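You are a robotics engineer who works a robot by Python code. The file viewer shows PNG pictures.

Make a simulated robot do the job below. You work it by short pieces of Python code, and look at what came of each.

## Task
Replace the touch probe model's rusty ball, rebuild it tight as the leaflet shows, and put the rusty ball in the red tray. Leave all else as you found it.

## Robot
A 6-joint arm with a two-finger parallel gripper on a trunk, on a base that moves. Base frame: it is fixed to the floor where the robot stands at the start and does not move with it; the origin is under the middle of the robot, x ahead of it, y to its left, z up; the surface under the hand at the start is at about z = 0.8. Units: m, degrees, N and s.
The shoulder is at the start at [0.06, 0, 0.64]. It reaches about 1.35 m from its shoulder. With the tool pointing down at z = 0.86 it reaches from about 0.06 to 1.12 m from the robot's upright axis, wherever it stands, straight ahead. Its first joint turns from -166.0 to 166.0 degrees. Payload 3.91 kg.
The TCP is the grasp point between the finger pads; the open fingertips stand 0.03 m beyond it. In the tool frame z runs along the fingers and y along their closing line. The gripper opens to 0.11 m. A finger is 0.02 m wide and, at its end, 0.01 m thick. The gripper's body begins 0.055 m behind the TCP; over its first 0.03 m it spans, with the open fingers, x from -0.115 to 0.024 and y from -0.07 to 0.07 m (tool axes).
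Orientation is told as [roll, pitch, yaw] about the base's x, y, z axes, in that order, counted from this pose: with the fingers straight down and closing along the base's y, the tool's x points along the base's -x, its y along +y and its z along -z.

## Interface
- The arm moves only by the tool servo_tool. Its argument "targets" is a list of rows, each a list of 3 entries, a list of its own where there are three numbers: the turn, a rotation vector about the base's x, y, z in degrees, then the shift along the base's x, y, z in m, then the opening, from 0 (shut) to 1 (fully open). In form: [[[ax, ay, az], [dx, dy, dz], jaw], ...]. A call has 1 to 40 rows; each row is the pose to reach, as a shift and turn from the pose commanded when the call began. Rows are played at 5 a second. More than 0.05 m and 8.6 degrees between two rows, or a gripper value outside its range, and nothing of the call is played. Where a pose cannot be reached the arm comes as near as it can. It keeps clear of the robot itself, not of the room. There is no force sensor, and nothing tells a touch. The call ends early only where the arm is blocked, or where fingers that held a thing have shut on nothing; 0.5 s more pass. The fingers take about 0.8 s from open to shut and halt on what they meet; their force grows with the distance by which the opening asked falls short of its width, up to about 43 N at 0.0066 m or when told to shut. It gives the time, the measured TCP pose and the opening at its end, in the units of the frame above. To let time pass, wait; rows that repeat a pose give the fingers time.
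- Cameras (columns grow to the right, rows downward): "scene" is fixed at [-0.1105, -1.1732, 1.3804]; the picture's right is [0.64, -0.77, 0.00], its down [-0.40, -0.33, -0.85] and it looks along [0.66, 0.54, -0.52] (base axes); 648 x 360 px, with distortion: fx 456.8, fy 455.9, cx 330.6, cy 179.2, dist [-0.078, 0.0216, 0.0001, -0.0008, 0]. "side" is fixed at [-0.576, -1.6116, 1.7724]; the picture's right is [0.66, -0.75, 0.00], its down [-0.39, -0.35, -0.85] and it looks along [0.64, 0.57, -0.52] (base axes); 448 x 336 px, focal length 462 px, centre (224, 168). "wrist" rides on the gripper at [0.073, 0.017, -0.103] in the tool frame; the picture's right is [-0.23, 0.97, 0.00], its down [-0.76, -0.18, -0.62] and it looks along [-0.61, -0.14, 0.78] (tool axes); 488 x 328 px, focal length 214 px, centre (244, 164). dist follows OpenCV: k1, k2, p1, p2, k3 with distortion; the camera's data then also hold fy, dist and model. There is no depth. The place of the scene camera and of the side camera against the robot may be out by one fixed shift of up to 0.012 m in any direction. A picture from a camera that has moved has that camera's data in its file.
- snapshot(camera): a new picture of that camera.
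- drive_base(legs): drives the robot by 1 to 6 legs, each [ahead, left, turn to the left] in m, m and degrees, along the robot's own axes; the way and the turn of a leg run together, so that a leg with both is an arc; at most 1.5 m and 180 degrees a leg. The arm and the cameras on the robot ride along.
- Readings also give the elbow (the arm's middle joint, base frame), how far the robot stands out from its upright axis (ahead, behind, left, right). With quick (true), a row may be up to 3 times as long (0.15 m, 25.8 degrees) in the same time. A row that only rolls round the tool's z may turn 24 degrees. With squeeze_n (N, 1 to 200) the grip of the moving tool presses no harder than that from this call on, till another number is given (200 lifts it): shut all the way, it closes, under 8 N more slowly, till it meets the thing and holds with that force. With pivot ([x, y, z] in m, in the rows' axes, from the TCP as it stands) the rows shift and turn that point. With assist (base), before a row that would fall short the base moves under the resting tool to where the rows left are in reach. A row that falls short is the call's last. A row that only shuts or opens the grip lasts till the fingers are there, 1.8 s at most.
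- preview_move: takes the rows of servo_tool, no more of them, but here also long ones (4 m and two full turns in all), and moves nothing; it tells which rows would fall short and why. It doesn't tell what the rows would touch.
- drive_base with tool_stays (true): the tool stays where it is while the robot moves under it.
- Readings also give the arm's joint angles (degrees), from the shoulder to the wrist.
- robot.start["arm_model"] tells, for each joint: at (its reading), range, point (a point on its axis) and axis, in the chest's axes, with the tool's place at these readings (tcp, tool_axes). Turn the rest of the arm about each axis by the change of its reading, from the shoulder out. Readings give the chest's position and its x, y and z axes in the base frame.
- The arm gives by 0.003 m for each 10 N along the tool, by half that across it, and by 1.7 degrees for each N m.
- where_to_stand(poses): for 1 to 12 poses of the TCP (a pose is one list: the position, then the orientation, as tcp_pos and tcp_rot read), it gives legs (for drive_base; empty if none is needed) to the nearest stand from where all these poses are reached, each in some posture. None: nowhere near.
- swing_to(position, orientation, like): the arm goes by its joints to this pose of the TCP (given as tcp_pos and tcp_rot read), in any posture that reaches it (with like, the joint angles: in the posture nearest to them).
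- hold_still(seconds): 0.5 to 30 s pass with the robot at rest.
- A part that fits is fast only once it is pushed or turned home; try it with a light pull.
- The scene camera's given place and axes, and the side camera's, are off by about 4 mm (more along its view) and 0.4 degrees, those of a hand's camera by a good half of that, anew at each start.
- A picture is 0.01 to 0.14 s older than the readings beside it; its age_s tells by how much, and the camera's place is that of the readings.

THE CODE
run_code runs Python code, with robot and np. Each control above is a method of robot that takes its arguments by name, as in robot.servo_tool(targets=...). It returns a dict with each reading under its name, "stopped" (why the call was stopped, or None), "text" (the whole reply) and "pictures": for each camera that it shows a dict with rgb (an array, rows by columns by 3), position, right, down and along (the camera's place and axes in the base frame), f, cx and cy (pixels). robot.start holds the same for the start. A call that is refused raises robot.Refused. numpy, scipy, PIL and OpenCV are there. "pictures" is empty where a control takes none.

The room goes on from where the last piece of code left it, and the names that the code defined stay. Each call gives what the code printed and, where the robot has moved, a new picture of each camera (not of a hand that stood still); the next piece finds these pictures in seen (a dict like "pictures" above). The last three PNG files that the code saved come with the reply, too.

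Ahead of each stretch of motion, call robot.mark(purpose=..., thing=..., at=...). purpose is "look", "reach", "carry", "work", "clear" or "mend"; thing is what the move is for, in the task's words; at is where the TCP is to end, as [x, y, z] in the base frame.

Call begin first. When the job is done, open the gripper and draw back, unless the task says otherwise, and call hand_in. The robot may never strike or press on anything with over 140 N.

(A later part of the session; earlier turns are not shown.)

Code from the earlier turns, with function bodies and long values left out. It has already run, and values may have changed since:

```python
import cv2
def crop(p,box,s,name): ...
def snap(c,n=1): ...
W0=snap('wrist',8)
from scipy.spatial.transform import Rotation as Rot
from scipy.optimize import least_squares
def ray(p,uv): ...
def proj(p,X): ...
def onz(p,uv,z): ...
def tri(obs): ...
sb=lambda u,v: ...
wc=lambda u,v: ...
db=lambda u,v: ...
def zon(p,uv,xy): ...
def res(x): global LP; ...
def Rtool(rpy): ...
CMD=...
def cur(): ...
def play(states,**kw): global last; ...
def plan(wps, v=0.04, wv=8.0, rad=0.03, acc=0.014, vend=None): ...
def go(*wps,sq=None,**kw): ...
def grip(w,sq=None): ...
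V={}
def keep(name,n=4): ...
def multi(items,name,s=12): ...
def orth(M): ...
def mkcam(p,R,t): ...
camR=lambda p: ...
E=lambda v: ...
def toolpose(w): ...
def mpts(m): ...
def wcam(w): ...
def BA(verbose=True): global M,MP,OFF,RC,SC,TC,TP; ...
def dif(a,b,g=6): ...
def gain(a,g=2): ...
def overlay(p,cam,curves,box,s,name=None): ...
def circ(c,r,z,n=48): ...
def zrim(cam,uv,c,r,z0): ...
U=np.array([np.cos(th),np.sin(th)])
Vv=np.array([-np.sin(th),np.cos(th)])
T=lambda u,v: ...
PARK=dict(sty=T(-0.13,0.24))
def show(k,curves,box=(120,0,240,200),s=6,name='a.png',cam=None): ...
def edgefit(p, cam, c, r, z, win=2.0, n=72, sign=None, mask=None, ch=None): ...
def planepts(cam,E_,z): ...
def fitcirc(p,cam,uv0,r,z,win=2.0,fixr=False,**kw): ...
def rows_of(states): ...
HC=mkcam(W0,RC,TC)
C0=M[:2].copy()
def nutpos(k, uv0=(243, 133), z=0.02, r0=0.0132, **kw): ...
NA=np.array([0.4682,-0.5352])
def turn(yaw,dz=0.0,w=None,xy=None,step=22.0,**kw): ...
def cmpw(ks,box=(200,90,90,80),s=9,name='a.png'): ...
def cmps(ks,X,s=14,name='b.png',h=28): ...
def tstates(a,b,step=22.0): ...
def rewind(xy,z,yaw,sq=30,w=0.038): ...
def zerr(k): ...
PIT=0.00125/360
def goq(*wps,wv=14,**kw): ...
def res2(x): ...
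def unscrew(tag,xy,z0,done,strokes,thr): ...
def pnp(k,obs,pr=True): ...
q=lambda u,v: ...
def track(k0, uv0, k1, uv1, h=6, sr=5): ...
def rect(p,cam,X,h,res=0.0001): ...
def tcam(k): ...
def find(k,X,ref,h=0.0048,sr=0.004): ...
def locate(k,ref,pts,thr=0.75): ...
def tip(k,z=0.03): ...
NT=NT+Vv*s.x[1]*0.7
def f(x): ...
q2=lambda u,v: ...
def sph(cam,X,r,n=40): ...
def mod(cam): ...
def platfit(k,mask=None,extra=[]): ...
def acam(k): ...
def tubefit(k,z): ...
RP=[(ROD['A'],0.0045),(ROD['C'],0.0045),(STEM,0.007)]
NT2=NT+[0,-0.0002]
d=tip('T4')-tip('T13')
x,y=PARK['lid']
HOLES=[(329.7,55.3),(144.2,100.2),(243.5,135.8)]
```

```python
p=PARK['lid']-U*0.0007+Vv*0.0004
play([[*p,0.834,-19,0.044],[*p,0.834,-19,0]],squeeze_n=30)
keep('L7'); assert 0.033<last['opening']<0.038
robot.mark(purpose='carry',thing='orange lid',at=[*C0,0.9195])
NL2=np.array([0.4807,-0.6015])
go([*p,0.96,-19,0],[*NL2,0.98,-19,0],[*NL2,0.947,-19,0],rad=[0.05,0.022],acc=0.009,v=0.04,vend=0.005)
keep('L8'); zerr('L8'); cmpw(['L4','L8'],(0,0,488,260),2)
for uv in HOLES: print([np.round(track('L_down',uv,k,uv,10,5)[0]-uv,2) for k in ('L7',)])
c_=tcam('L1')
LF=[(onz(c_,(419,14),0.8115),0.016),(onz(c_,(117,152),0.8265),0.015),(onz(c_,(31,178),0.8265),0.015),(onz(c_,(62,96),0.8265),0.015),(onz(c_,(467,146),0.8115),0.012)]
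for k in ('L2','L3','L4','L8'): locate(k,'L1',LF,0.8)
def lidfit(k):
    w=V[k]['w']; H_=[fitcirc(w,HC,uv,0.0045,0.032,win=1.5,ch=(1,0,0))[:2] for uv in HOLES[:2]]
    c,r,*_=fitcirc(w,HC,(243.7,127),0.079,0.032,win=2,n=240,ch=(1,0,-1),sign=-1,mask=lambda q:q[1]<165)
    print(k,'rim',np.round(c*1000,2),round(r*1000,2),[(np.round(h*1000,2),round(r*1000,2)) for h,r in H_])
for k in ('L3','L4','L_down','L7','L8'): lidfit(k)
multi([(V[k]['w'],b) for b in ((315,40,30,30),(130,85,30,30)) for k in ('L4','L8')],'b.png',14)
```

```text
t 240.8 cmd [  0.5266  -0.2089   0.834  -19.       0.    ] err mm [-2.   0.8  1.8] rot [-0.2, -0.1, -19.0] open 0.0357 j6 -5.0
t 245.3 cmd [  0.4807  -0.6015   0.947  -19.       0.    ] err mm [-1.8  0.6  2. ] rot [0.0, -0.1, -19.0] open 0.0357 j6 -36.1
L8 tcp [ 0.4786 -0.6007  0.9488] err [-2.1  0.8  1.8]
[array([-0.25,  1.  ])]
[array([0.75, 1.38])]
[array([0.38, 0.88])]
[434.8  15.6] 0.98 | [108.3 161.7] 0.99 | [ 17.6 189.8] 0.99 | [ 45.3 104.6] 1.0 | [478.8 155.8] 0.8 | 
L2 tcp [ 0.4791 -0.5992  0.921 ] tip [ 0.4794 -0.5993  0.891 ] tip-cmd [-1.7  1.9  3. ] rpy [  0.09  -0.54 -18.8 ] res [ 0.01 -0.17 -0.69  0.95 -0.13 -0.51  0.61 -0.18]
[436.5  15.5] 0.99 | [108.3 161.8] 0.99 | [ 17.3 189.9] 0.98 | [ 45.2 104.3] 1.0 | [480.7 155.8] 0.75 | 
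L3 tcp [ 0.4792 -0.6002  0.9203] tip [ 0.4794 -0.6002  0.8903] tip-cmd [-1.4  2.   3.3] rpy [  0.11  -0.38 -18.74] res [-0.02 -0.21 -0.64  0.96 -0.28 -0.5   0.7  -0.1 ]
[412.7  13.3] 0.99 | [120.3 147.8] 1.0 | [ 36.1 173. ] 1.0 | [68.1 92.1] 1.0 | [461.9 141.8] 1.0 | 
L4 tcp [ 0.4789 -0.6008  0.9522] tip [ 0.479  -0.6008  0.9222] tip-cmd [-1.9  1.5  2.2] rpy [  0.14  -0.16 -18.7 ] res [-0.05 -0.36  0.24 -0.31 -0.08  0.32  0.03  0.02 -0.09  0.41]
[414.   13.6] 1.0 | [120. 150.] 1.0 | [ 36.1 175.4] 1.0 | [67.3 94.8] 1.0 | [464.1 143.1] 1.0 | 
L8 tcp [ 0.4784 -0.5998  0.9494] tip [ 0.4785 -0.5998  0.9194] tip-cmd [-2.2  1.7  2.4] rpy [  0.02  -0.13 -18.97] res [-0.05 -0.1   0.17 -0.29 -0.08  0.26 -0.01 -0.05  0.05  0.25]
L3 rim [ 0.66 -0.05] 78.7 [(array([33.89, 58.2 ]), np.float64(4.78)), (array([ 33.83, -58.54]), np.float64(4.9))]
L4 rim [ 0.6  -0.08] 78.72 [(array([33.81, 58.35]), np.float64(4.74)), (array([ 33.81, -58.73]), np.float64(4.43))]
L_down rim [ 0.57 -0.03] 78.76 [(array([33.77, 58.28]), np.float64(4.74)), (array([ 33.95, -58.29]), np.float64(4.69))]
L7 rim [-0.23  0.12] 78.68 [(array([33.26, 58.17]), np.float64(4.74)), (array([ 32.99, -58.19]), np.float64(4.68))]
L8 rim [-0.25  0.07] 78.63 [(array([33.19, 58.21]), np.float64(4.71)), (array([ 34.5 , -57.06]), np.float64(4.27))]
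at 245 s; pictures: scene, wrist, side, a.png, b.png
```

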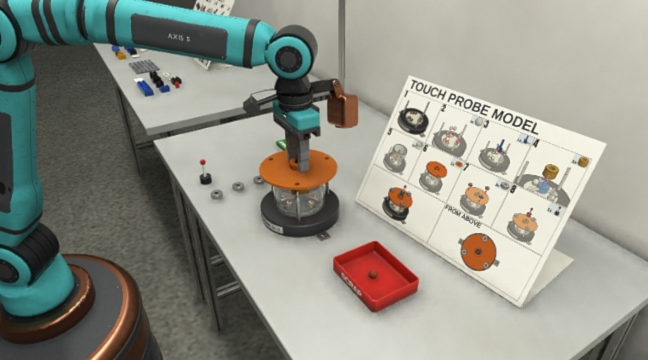

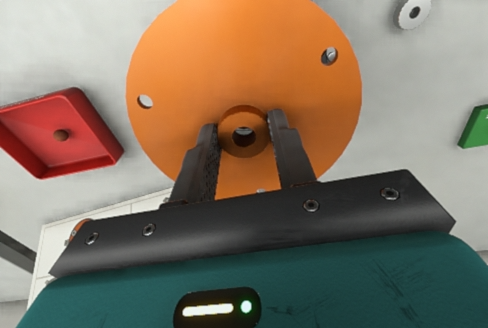

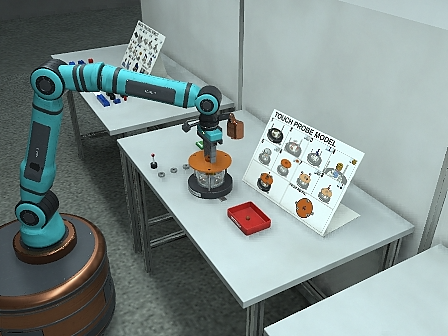

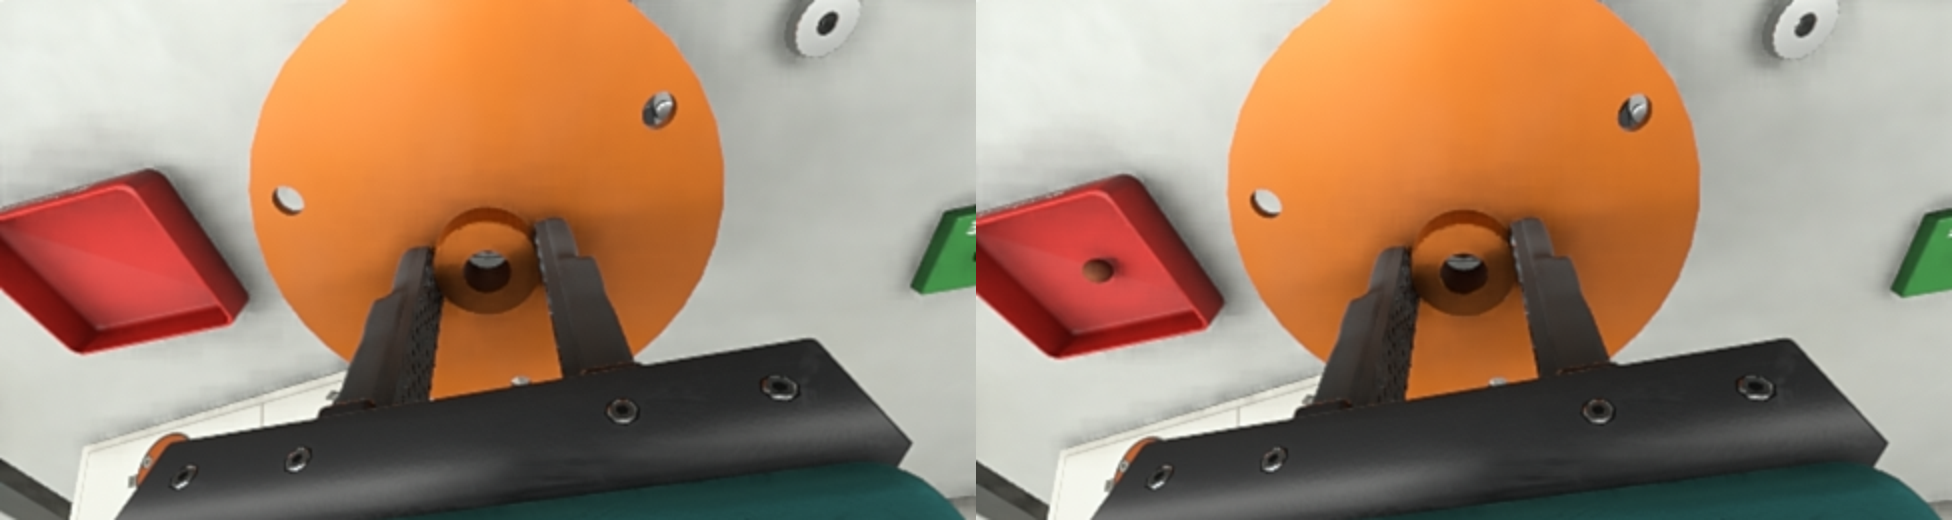

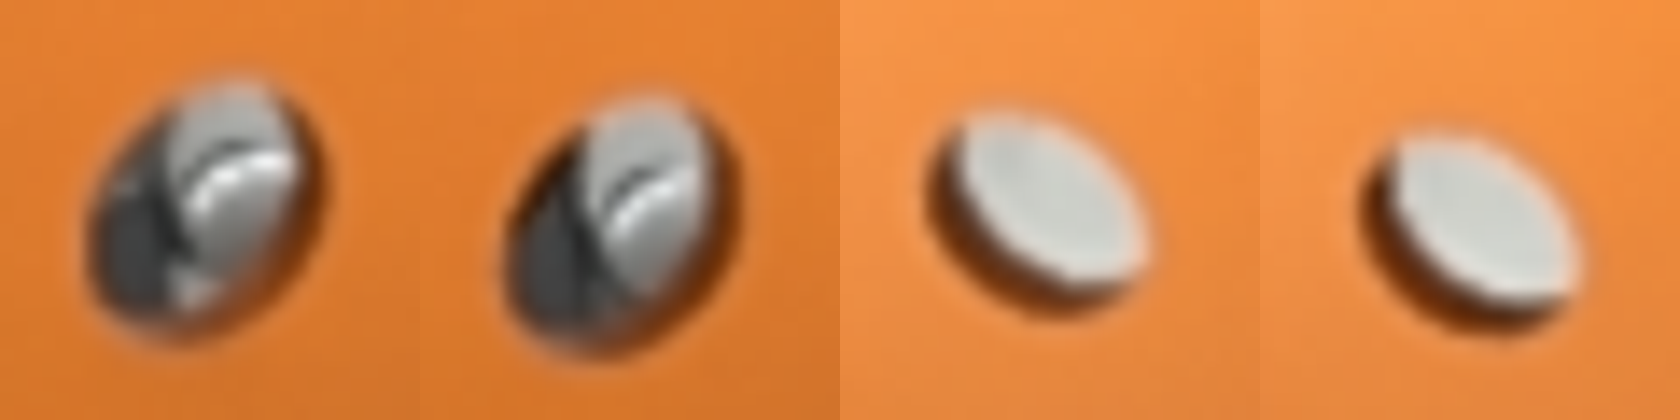

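```python
go([*NL2,0.938,-18.9,0],v=0.004,acc=0.003)
keep('L9'); zerr('L9'); locate('L9','L1',LF,0.8); lidfit('L9')
R,t=TP['L9']; cl=t+R@[-0.00025,0.0001,0.034]; d=np.array([0.47875,-0.5998])-cl[:2]; print(cl,d*1000)
multi([(V[k]['w'],b) for b in ((315,40,30,30),(130,85,30,30),(228,120,30,30)) for k in ('L9',)],'b.png',16)
```

```text
t 246.4 cmd [  0.4807  -0.6015   0.938  -18.9      0.    ] err mm [-2.1  1.9  0.4] rot [0.0, -0.1, -19.0] open 0.0357 j6 -36.1
L9 tcp [ 0.4788 -0.5995  0.9383] err [-1.9  2.   0.3]
[420.   14.2] 1.0 | [116.4 153.8] 1.0 | [ 30.5 180. ] 1.0 | [61. 98.] 1.0 | [469.6 147.1] 1.0 | 
L9 tcp [ 0.4788 -0.5993  0.94  ] tip [ 0.4789 -0.5993  0.91  ] tip-cmd [-1.8  2.2  2. ] rpy [ -0.01  -0.16 -18.98] res [ 0.05 -0.08 -0.09  0.1   0.03  0.08  0.01 -0.06  0.    0.12]
L9 rim [-0.25  0.08] 78.63 [(array([33.22, 58.16]), np.float64(4.74)), (array([ 32.92, -58.2 ]), np.float64(4.67))]
[ 0.4792 -0.5993  0.906 ] [-0.4095 -0.4954]
at 246 s; pictures: scene, wrist, side, b.png
```

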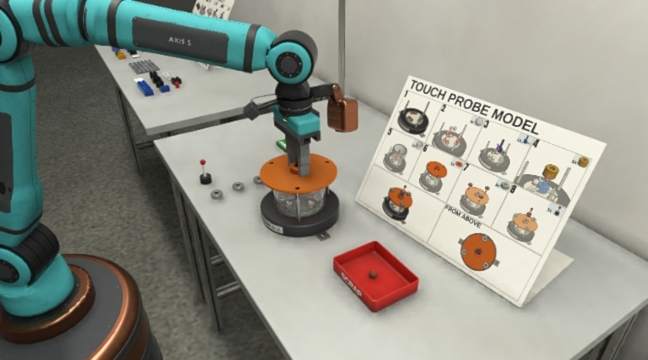

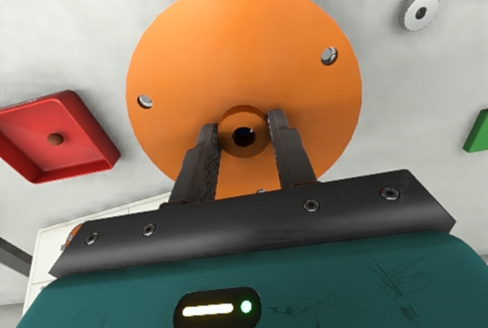

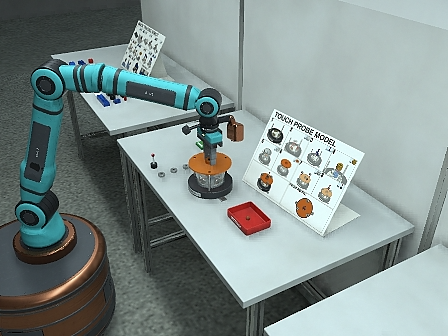

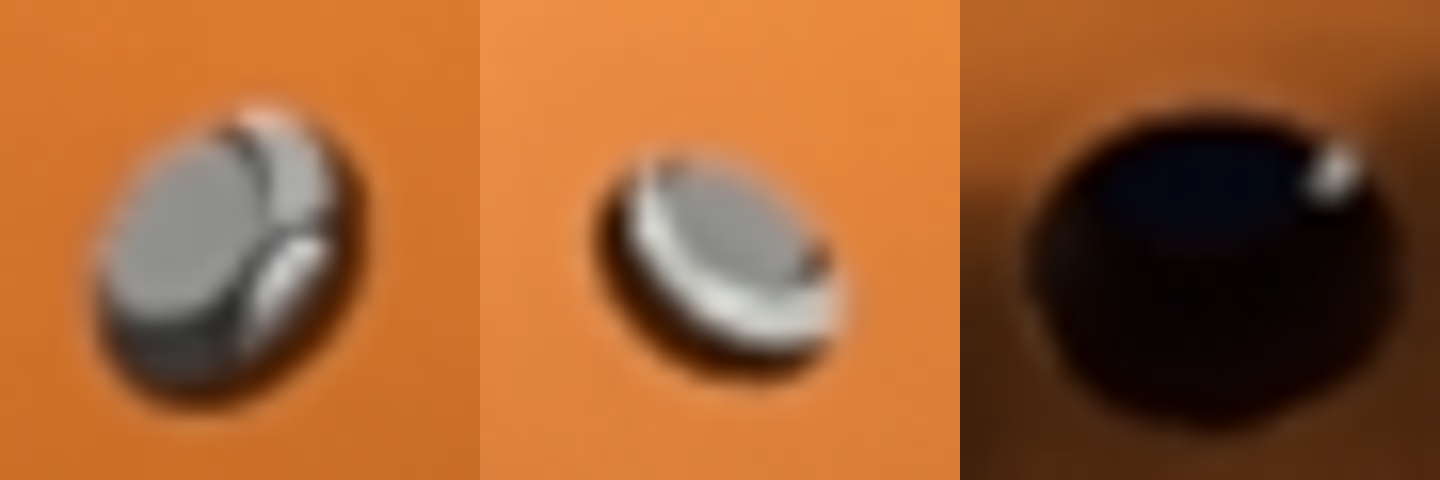

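```python
print(onz(HC,(326.4,54.06),0.038)*1000, onz(HC,(130+(722-480)/16,85+218/16),0.038)*1000)
NL2=NL2+[-0.0003,-0.0005]
go([*NL2,0.929,-18.8,0],v=0.003,acc=0.002)
keep('L10'); z=zerr('L10'); locate('L10','L1',LF,0.8); ks=['L9','L10']
if TP['L10'][1][2]<0.933:
    go([*NL2,0.916,-18.8,0],v=0.005,acc=0.003); keep('L11'); zerr('L11'); locate('L11','L1',LF,0.8); ks=['L3','L11']
cmpw(ks,(110,0,270,210),3); cmps(ks,[*C0,0.88],8,h=50)
```

```text
[33.4289 58.2183 38.    ] [ 33.392  -60.1024  38.    ]
t 247.8 cmd [  0.4804  -0.602    0.929  -18.8      0.    ] err mm [-3.3  1.7  2.1] rot [0.0, -0.1, -19.0] open 0.0357 j6 -36.2
L10 tcp [ 0.4774 -0.6002  0.931 ] err [-3.   1.8  2. ]
[427.8  14.9] 0.98 | [114.7 158. ] 1.0 | [ 26.9 184.7] 1.0 | [ 56.9 101.8] 1.0 | [475.4 151.1] 1.0 | 
L10 tcp [ 0.4777 -0.6004  0.9318] tip [ 0.4778 -0.6004  0.9018] tip-cmd [-2.6  1.6  2.8] rpy [  0.04  -0.2  -19.  ] res [-0.16  0.32 -0.29  0.21 -0.   -0.09  0.11 -0.23  0.4  -0.23]
t 249.0 cmd [  0.4804  -0.602    0.916  -18.8      0.    ] err mm [-1.4  2.2  2.7] rot [0.0, -0.1, -19.0] open 0.0357 j6 -36.2
L11 tcp [ 0.4785 -0.5993  0.919 ] err [-1.9  2.7  3. ]
[437.   15.7] 0.98 | [110.1 163.2] 0.99 | [ 19.3 190.9] 1.0 | [ 47.7 106.2] 1.0 | [482.5 156.2] 0.72 | 
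L11 tcp [ 0.4784 -0.6003  0.9202] tip [ 0.4785 -0.6003  0.8902] tip-cmd [-1.9  1.7  4.2] rpy [  0.03  -0.17 -19.02] res [ 0.04 -0.05 -0.79  0.73  0.13 -0.23  0.43 -0.28]
at 249 s; pictures: scene, wrist, side, a.png, b.png
```

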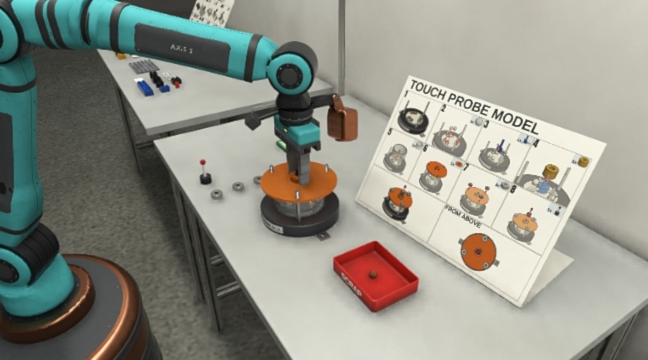

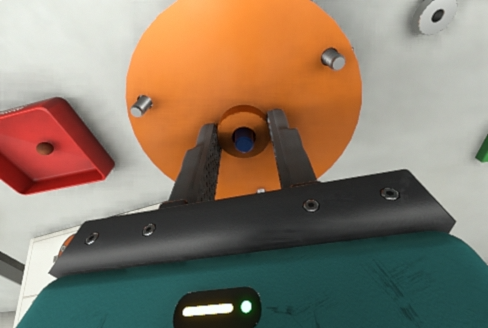

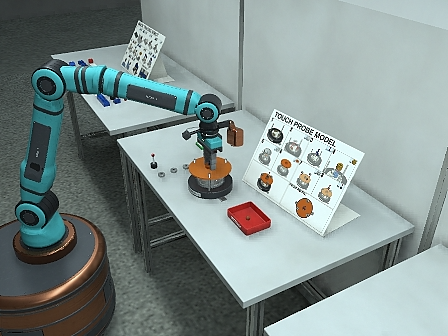

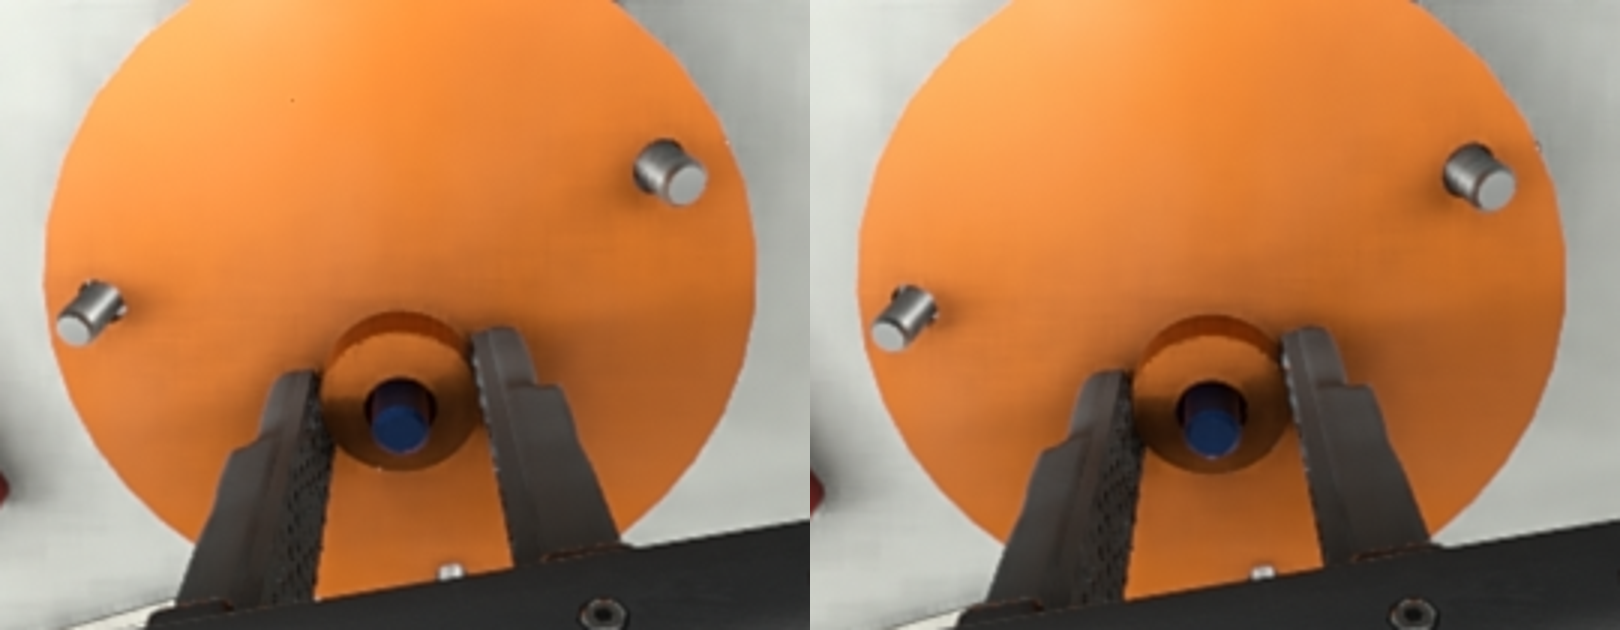

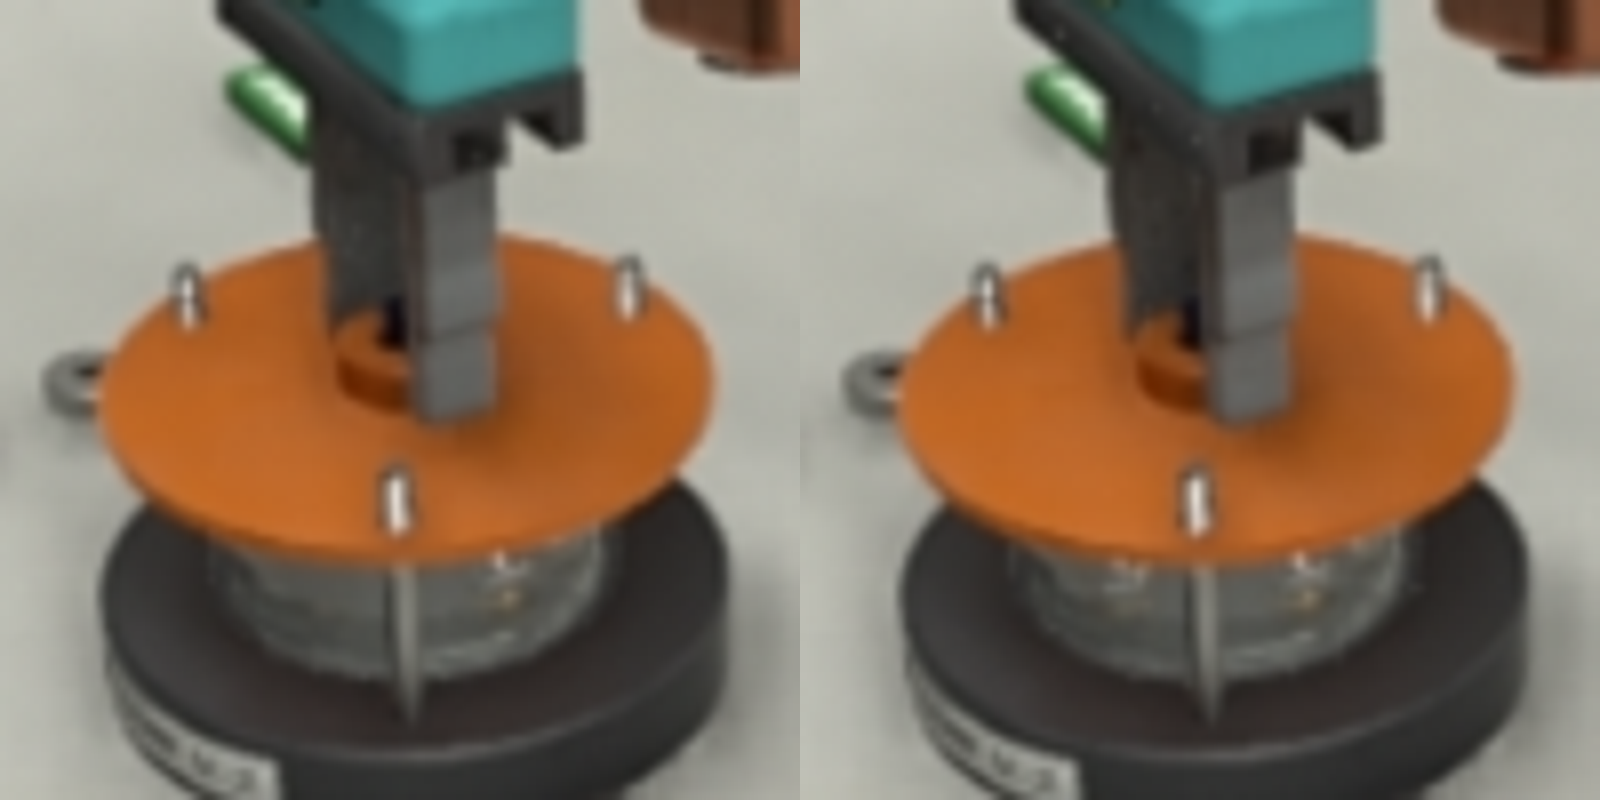

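```python
robot.mark(purpose='clear',thing='orange lid',at=[*C0,0.97])
grip(0.05); keep('L12')
x,y=PARK['A']
robot.mark(purpose='reach',thing='first thumb nut',at=[x,y,0.832])
go([*NL2,0.972,-19,0.05],[x,y,0.96,42,0.044],[x,y,0.9,45,0.044],[x,y,0.8296,45,0.044],rad=[0.025,0.035,0.02],vend=0.006)
keep('nA1'); zerr('nA1'); cmpw(['A_down','nA1'])
def hole(k,z=0.0203,uv0=(243.9,137.3)):
    w=V[k]['w']; g=cv2.GaussianBlur(w['rgb'].astype(np.float32).mean(2),(0,0),3); x0,y0=int(uv0[0])-7,int(uv0[1])-7
    j,i=np.unravel_index(g[y0:y0+15,x0:x0+15].argmin(),(15,15))
    c,r,uv,n,e=fitcirc(w,HC,(x0+i+.5,y0+j+.5),0.0043,z,win=2,sign=1,n=48); off=(Rtool([0,0,w['cmd'][3]])@[*c,0])[:2]
    print(k,'hole uv',np.round(uv,1),'tool',np.round(c*1000,2),'r',round(r*1000,2),'world',np.round(off*1000,2),n,round(e,2)); return c,off
for k in ('A_up','A_down','A_rel','B_down','C_down','nA1'): hole(k)
```

```text
t 249.6 cmd [  0.4804  -0.602    0.916  -18.8      0.05  ] err mm [-2.1  1.9  2.1] rot [0.1, 0.0, -19.0] open 0.0501 j6 -36.2
t 253.6 cmd [ 0.4609 -0.4193  0.8296 45.      0.044 ] err mm [-1.3  1.   3.7] rot [-0.2, 0.0, 45.1] open 0.0439 j6 -91.5
nA1 tcp [ 0.4592 -0.4177  0.8326] err [-1.7  1.6  3. ]
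A_up hole uv [244.  137.6] tool [-0.93  0.03] r 4.35 world [-0.42  0.83] 42 0.05
A_down hole uv [243.9 137.5] tool [-0.83 -0.03] r 4.36 world [0.61 0.57] 48 0.11
A_rel hole uv [244.  138.7] tool [-1.71 -0.15] r 4.39 world [1.31 1.1 ] 48 0.13
B_down hole uv [243.7 137.3] tool [-0.62 -0.09] r 4.41 world [0.5  0.38] 48 0.09
C_down hole uv [243.6 136.4] tool [ 0.07 -0.03] r 4.41 world [-0.03 -0.07] 48 0.07
nA1 hole uv [243.9 136.6] tool [-0.1   0.16] r 4.35 world [-0.04  0.18] 48 0.09
at 254 s; pictures: scene, wrist, side, a.png
```

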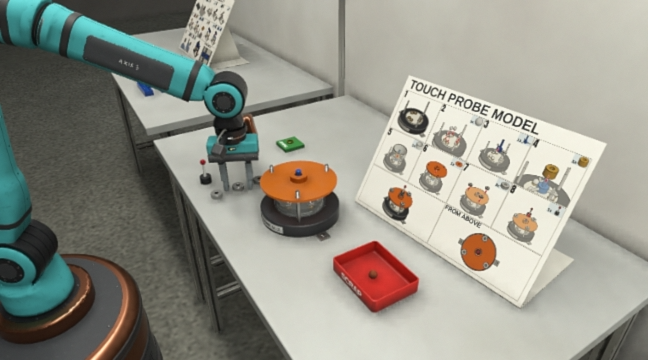

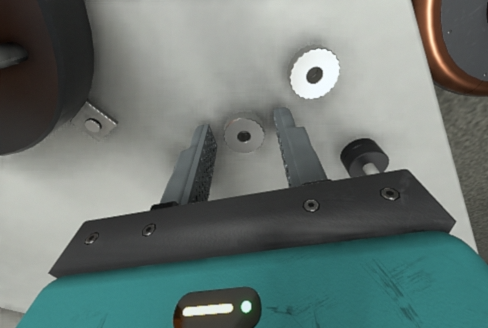

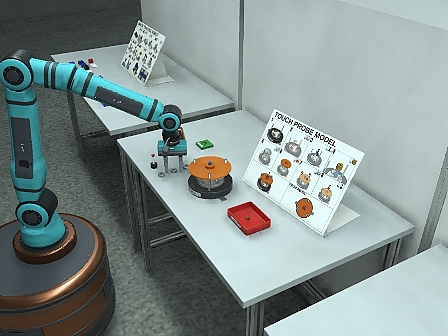

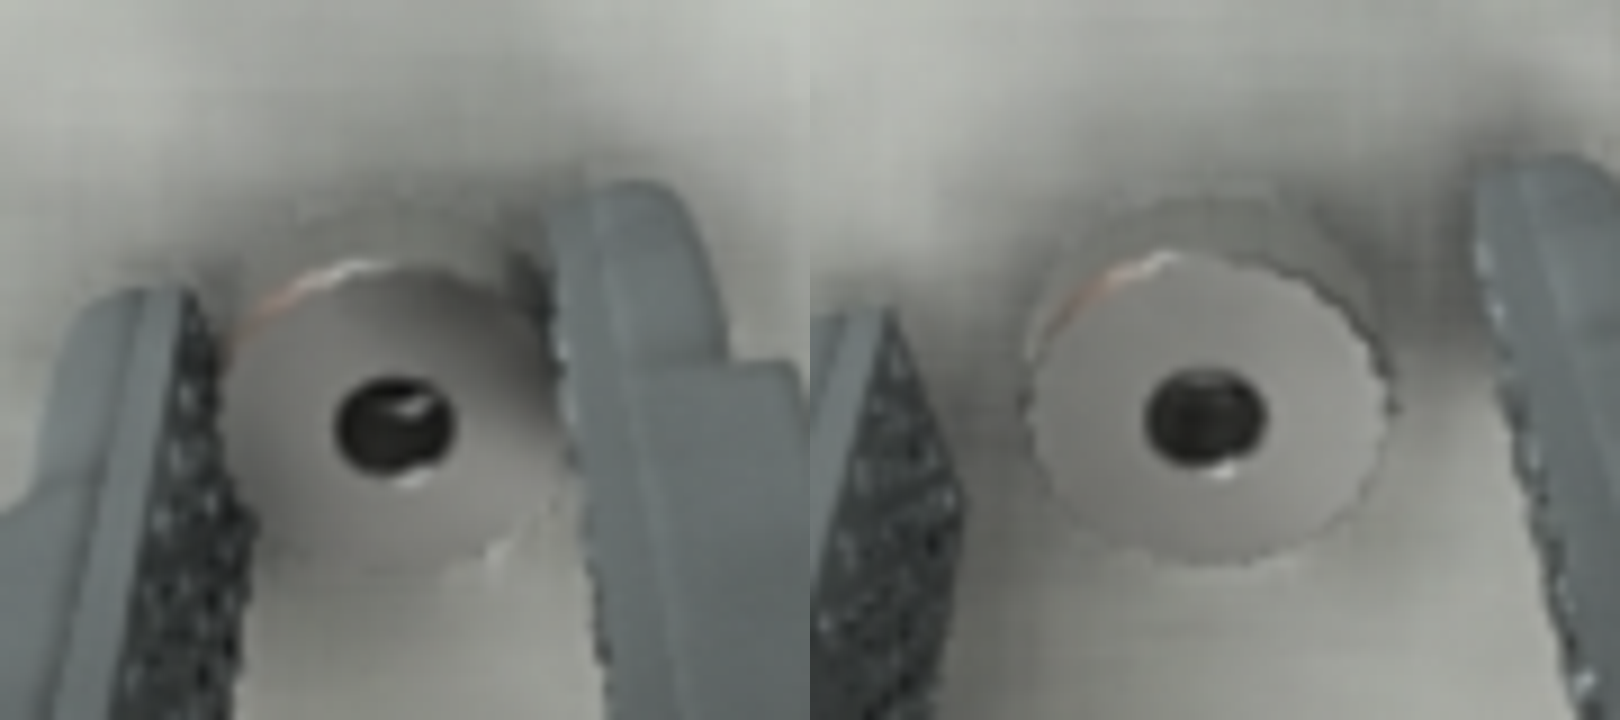

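```python
grip(0,sq=30); keep('nA2'); assert 0.025<last['opening']<0.028
robot.mark(purpose='carry',thing='first thumb nut',at=[*MP['A'][:2],0.925])
go([x,y,0.9,45,0],[x,y,0.962,60,0],[*NA,0.968,113,0],[*NA,0.9355,115,0],rad=[0.02,0.03,0.018],vend=0.005)
keep('nA3'); zerr('nA3')
def lidc(k,ref):
    cam=locate(k,ref,RP,0.6); c,r,_,n,e=fitcirc(V[k]['w'],cam,proj(cam,[*C0,0.8875])[0],0.0787,0.8875,n=240,ch=(1,0,-1),sign=-1,mask=lambda q:q[1]<165); print(k,c,r,n,e); return c
LC0=lidc('L2','L1'); LC1=lidc('L12','L2')
def rimloc(k,LC,extra=[]):
    w=V[k]['w']; cam=acam(k)[0]; R0,t0=toolpose(w)
    for it in range(2):
        E_=edgefit(w,cam,LC,0.0788,0.8875,3.5 if it==0 else 1.5,240,sign=-1,ch=(1,0,-1))
        Q=planepts(cam,E_,0.8875); nrm=(Q-LC)/0.0788; far=((cam['position'][:2]-Q)*nrm).sum(1)<0
        zz=np.where(far,0.8875,0.8835)
        def f(e):
            R=E(e[:3])@R0; t=t0+e[3:]/1000; c=mkcam(W0,R@RC,t+R@TC); Q=np.array([onz(c,u,z)[:2] for u,z in zip(E_,zz)])
            return np.concatenate([e[:3]/0.15,e[3:]/1.2,(t-w['tcp'])/0.0012,Rot.from_matrix(R@Rtool(w['rot']).T).as_rotvec(degrees=True)/0.15,np.tanh((np.linalg.norm(Q-LC,axis=1)-0.0788)/(0.002 if it==0 else 0.0007))]+[(proj(c,X)[0]-uv)/0.25 for X,uv in extra])
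        s=least_squares(f,np.zeros(6) if it==0 else s.x); R=E(s.x[:3])@R0; t=t0+s.x[3:]/1000; TP[k]=(R,t); cam=tcam(k)
    return cam
def nutworld(k,LC,n,c=None):
    rimloc(k,LC); R,t=TP[k]
    if c is None: c,_=hole(k)
    X=t+R@[*c,0.0203]; print(k,'nut top',X,'minus rod mm',np.round((X-MP[n])*1000,2)); return X-MP[n]
for k in ('A6','A8','A_990','A_1320','A_up'): nutworld(k,LC0,'A')
dd=nutworld('nA3',LC1,'A')
cmpw(['A_1320','nA3','A_up'],(200,0,90,165),6); cmps(['A_1320','nA3'],MP['A'])
```

```text
t 254.6 cmd [ 0.4609 -0.4193  0.8296 45.      0.    ] err mm [-0.8  0.8  3.3] rot [0.1, 0.0, 45.1] open 0.0262 j6 -91.5
t 258.5 cmd [  0.4682  -0.5352   0.9355 115.       0.    ] err mm [-1.   1.6  1.5] rot [0.0, 0.1, 115.0] open 0.0262 j6 -167.8
nA3 tcp [ 0.467  -0.5326  0.937 ] err [-1.2  2.6  1.5]
[336.   62.5] 0.96 | [134.3 110.8] 0.94 | [242.2 144.5] 0.91 | 
L2 tcp [ 0.4787 -0.5987  0.9206] tip [ 0.4789 -0.5987  0.8906] tip-cmd [-2.2  2.5  2.6] rpy [  0.02  -0.41 -18.77] res [ 0.06  0.05 -0.06  0.04 -0.02 -0.13]
L2 [ 0.4787 -0.5998] 0.07890974325211168 120 0.07639467586271348
[338.6  63.5] 0.98 | [135.3 112.8] 0.98 | [243.9 145.9] 0.93 | 
L12 tcp [ 0.478  -0.5995  0.919 ] tip [ 0.478  -0.5995  0.889 ] tip-cmd [-2.4  2.5  3. ] rpy [  0.06   0.02 -19.  ] res [ 0.02 -0.08  0.01 -0.11 -0.03  0.23]
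L12 [ 0.4783 -0.5996] 0.07883120790882388 118 0.0835046327620978
A6 hole uv [244.  138.1] tool [-1.26 -0.05] r 4.55 world [-0.49  1.17] 48 0.05
A6 nut top [ 0.4655 -0.5334  0.9015] minus rod mm [0.03 0.21 1.76]
A8 hole uv [244.3 138.3] tool [-1.48  0.09] r 4.53 world [-0.71  1.3 ] 48 0.04
A8 nut top [ 0.4655 -0.5338  0.9029] minus rod mm [ 0.05 -0.21  3.18]
A_990 hole uv [246.1 137.9] tool [-1.43  1.37] r 3.19 world [-1.85  0.72] 31 0.13
A_990 nut top [ 0.4639 -0.5335  0.9035] minus rod mm [-1.59  0.06  3.79]
A_1320 hole uv [244.1 137.2] tool [-0.61  0.16] r 4.48 world [-0.4   0.48] 48 0.09
A_1320 nut top [ 0.4662 -0.5343  0.9073] minus rod mm [ 0.7  -0.69  7.63]
A_up hole uv [244.  137.6] tool [-0.93  0.03] r 4.35 world [-0.42  0.83] 42 0.05
A_up nut top [ 0.4658 -0.5341  0.9265] minus rod mm [ 0.28 -0.55 26.84]
nA3 hole uv [243.9 137. ] tool [-0.45  0.06] r 4.3 world [-0.25  0.38] 42 0.08
nA3 nut top [ 0.4667 -0.5334  0.9171] minus rod mm [ 1.17  0.17 17.39]
at 259 s; pictures: scene, wrist, side, a.png, b.png
```

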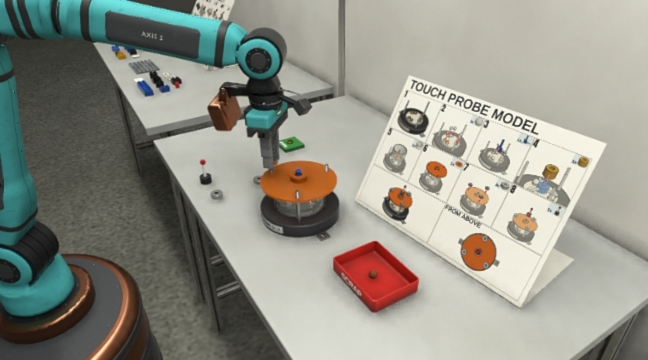

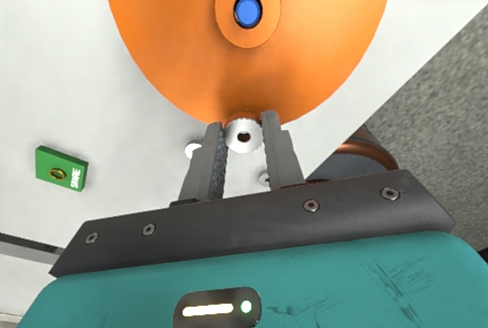

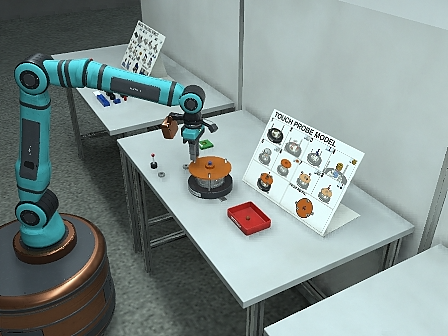

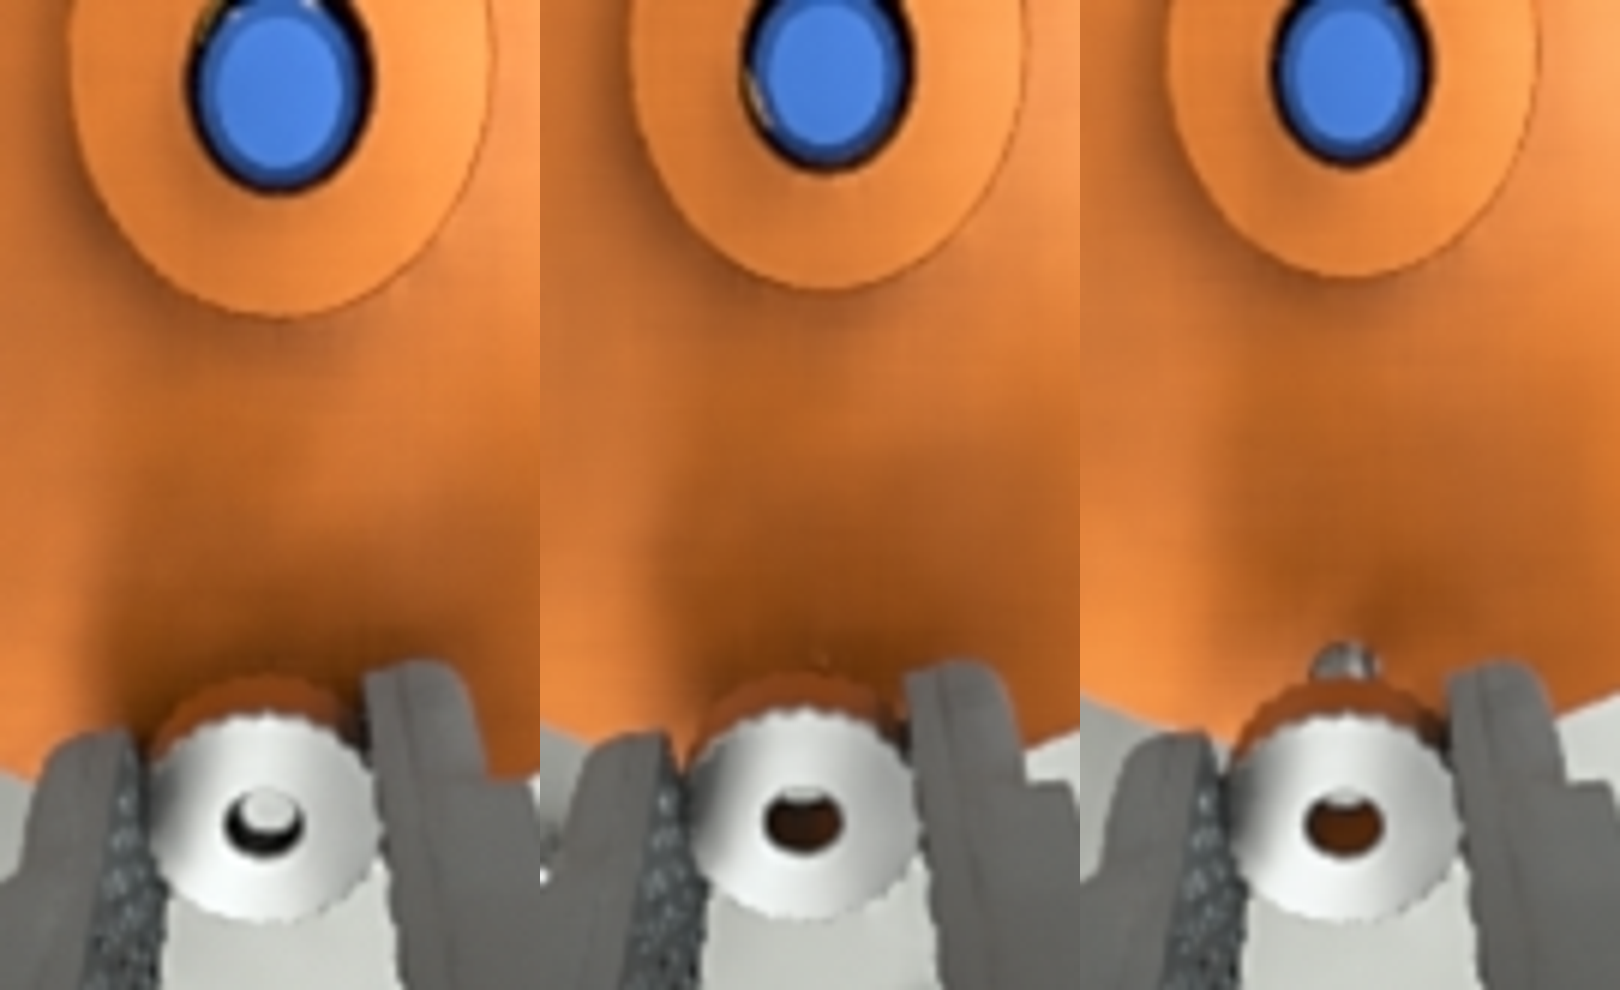

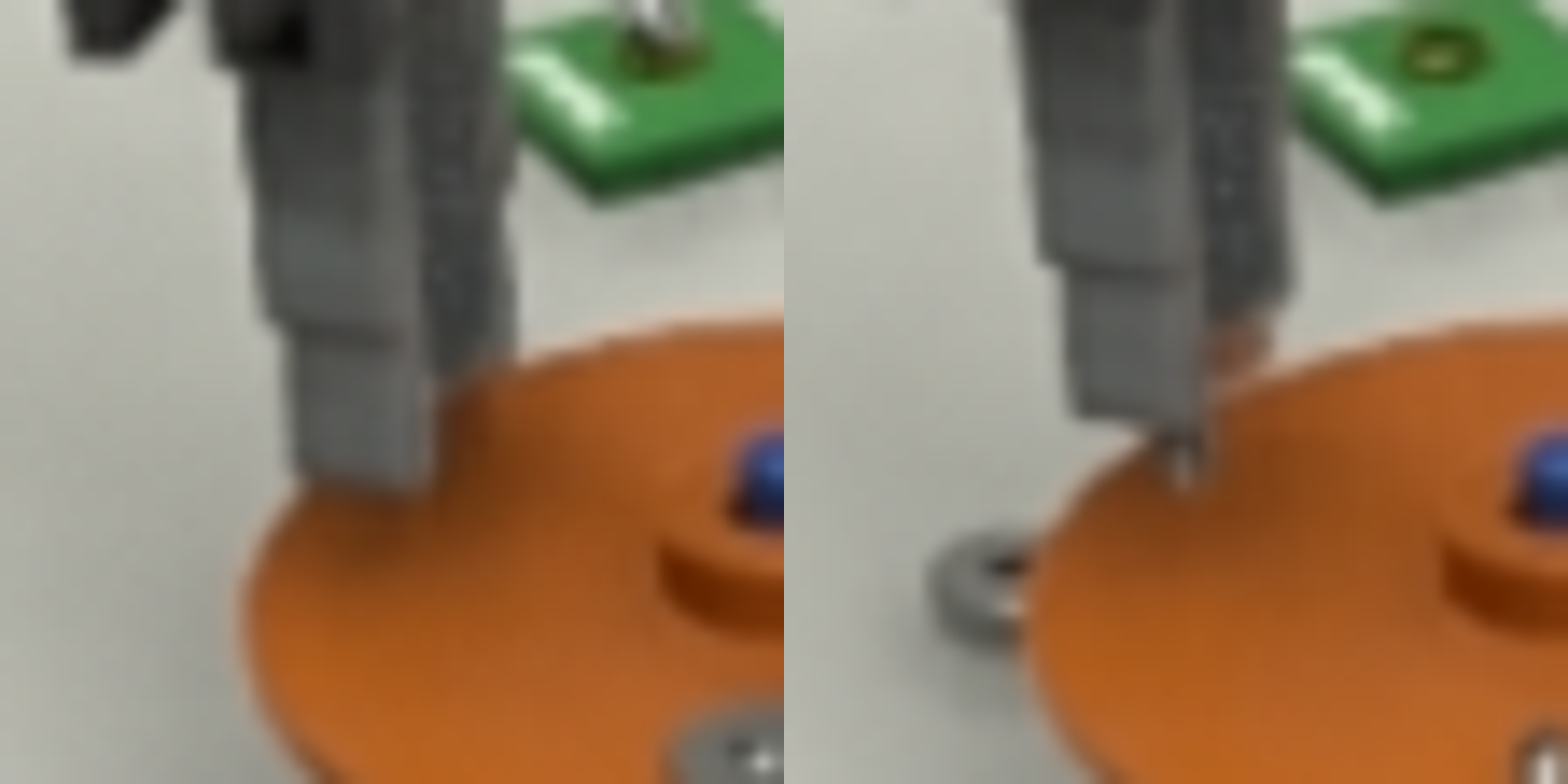

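```python
pA=NA-dd[:2]*0.8
play([[*pA,0.935,115,0],[*pA,0.9342,115,0]]+[[*pA,z,115,0] for z in (0.9328,0.931,0.929,0.9275)])
keep('nA4'); zerr('nA4'); cA=hole('nA3')[0]; dd=nutworld('nA4',LC1,'A',cA); ks=['nA3','nA4']
if dd[2]<0.0115:
    go([*pA,0.9202,115,0],v=0.003); keep('nA5'); zerr('nA5'); dd=nutworld('nA5',LC1,'A',cA); ks.append('nA5')
cmpw(ks,(222,104,46,54),12)
```

```text
t 259.9 cmd [  0.4673  -0.5353   0.9275 115.       0.    ] err mm [-0.9  1.9  1.7] rot [0.0, 0.0, 115.0] open 0.0262 j6 -167.9
nA4 tcp [ 0.4661 -0.5337  0.9294] err [-1.2  1.6  1.9]
nA3 hole uv [243.9 137. ] tool [-0.45  0.06] r 4.3 world [-0.25  0.38] 42 0.08
nA4 nut top [ 0.4655 -0.5342  0.9099] minus rod mm [-0.03 -0.56 10.2 ]
t 260.8 cmd [  0.4673  -0.5353   0.9202 115.       0.    ] err mm [-2.5  2.9  3.4] rot [0.0, 0.1, 115.0] open 0.0262 j6 -167.9
nA5 tcp [ 0.465  -0.5323  0.9238] err [-2.2  3.   3.6]
nA5 nut top [ 0.4654 -0.5334  0.904 ] minus rod mm [-0.07  0.16  4.32]
at 261 s; pictures: scene, wrist, side, a.png
```

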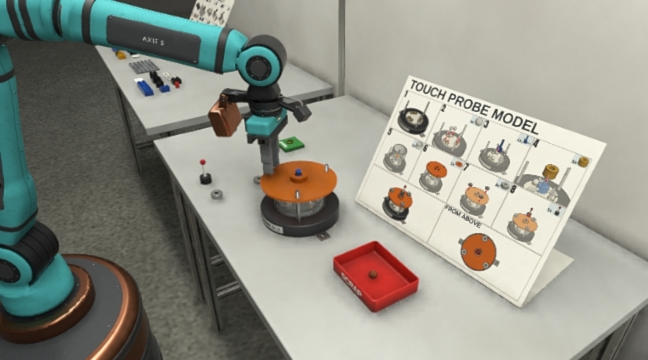

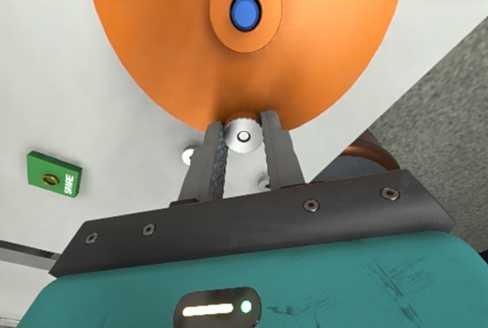

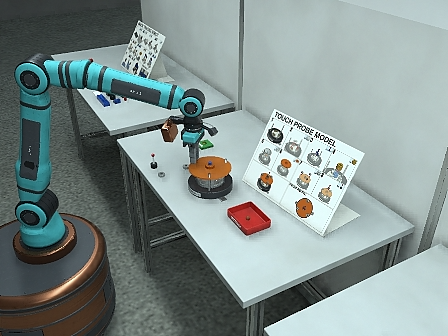

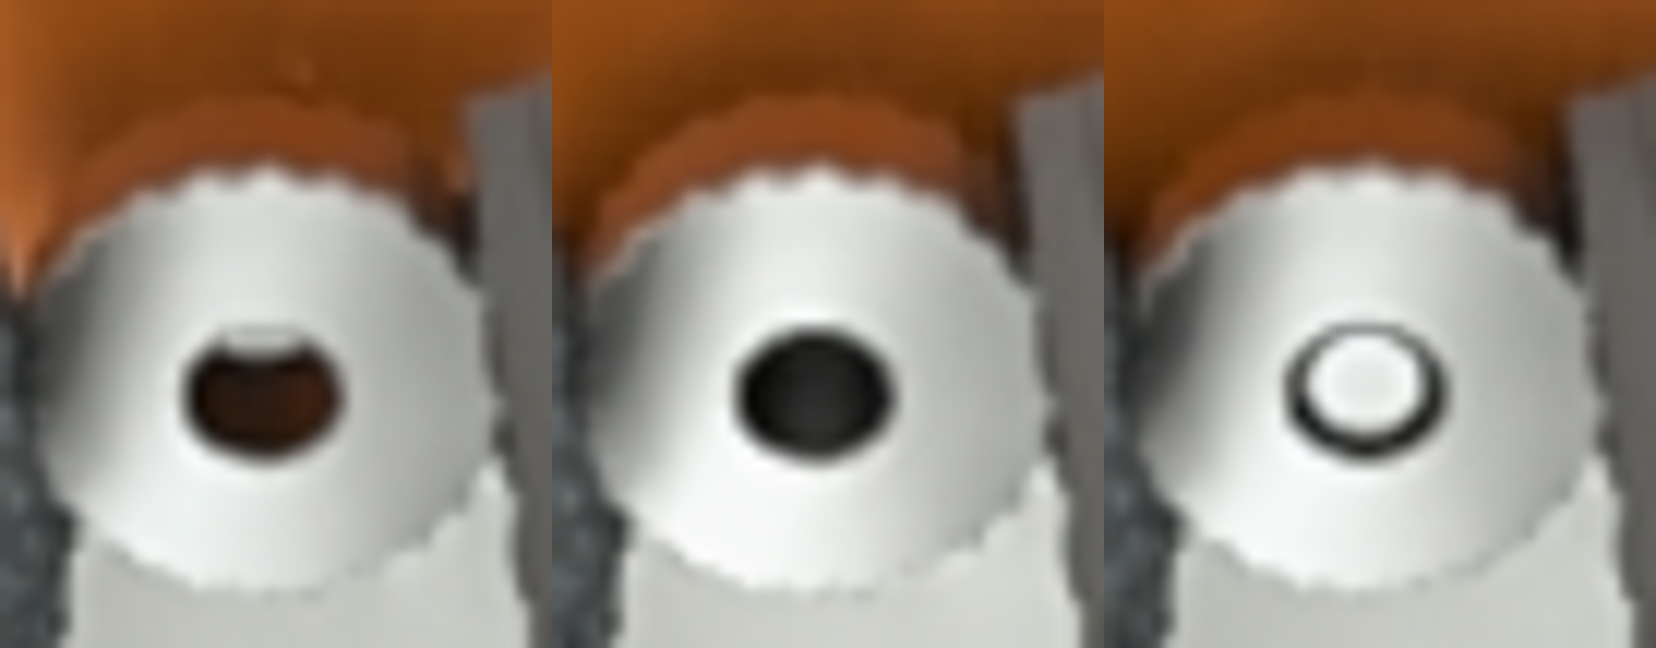

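```python
def lag(): return round(((last['tcp_rot'][2]-CMD['yaw']+180)%360)-180,2)
robot.mark(purpose='work',thing='first thumb nut',at=[*MP['A'][:2],0.92])
turn(-215,-330*PIT,xy=NA); keep('sA_330',2); zerr('sA_330'); print('lag',lag())
def screw(tag,xy,z0,done,strokes):
    for hi,lo in strokes:
        rewind(xy,z0+max(0,1080-done)*PIT,hi); keep(f'g{tag}_{done}',2)
        turn(lo,-(hi-lo)*PIT-0.0005); done+=hi-lo
        k=f's{tag}_{done}'; keep(k,2); zerr(k); print('lag',lag())
        if lag()>0.9: print('TIGHT?'); break
    return done
dA=screw('A',NA,0.918,330,[(115,-215)])
cmpw(['nA5','gA_330','A8','sA_330','sA_660'],(222,104,46,54),7)
```

```text
t 264.6 cmd [   0.4682   -0.5352    0.9191 -215.        0.    ] err mm [-2.4  2.6  2.8] rot [0.1, 0.0, 145.2] open 0.0262 j6 162.0
sA_330 tcp [ 0.4653 -0.5334  0.9224] err [-2.9  1.8  3.4]
lag 0.2
t 268.8 cmd [  0.4682  -0.5352   0.9206 115.       0.    ] err mm [-3.6  0.8  1.5] rot [-0.2, 0.1, 115.1] open 0.0263 j6 -168.0
t 272.6 cmd [   0.4682   -0.5352    0.919  -215.        0.    ] err mm [-2.9  0.3  3.3] rot [0.2, 0.1, 144.9] open 0.0262 j6 162.3
sA_660 tcp [ 0.4659 -0.5338  0.9219] err [-2.3  1.4  2.9]
lag -0.1
at 273 s; pictures: scene, wrist, side, a.png
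```

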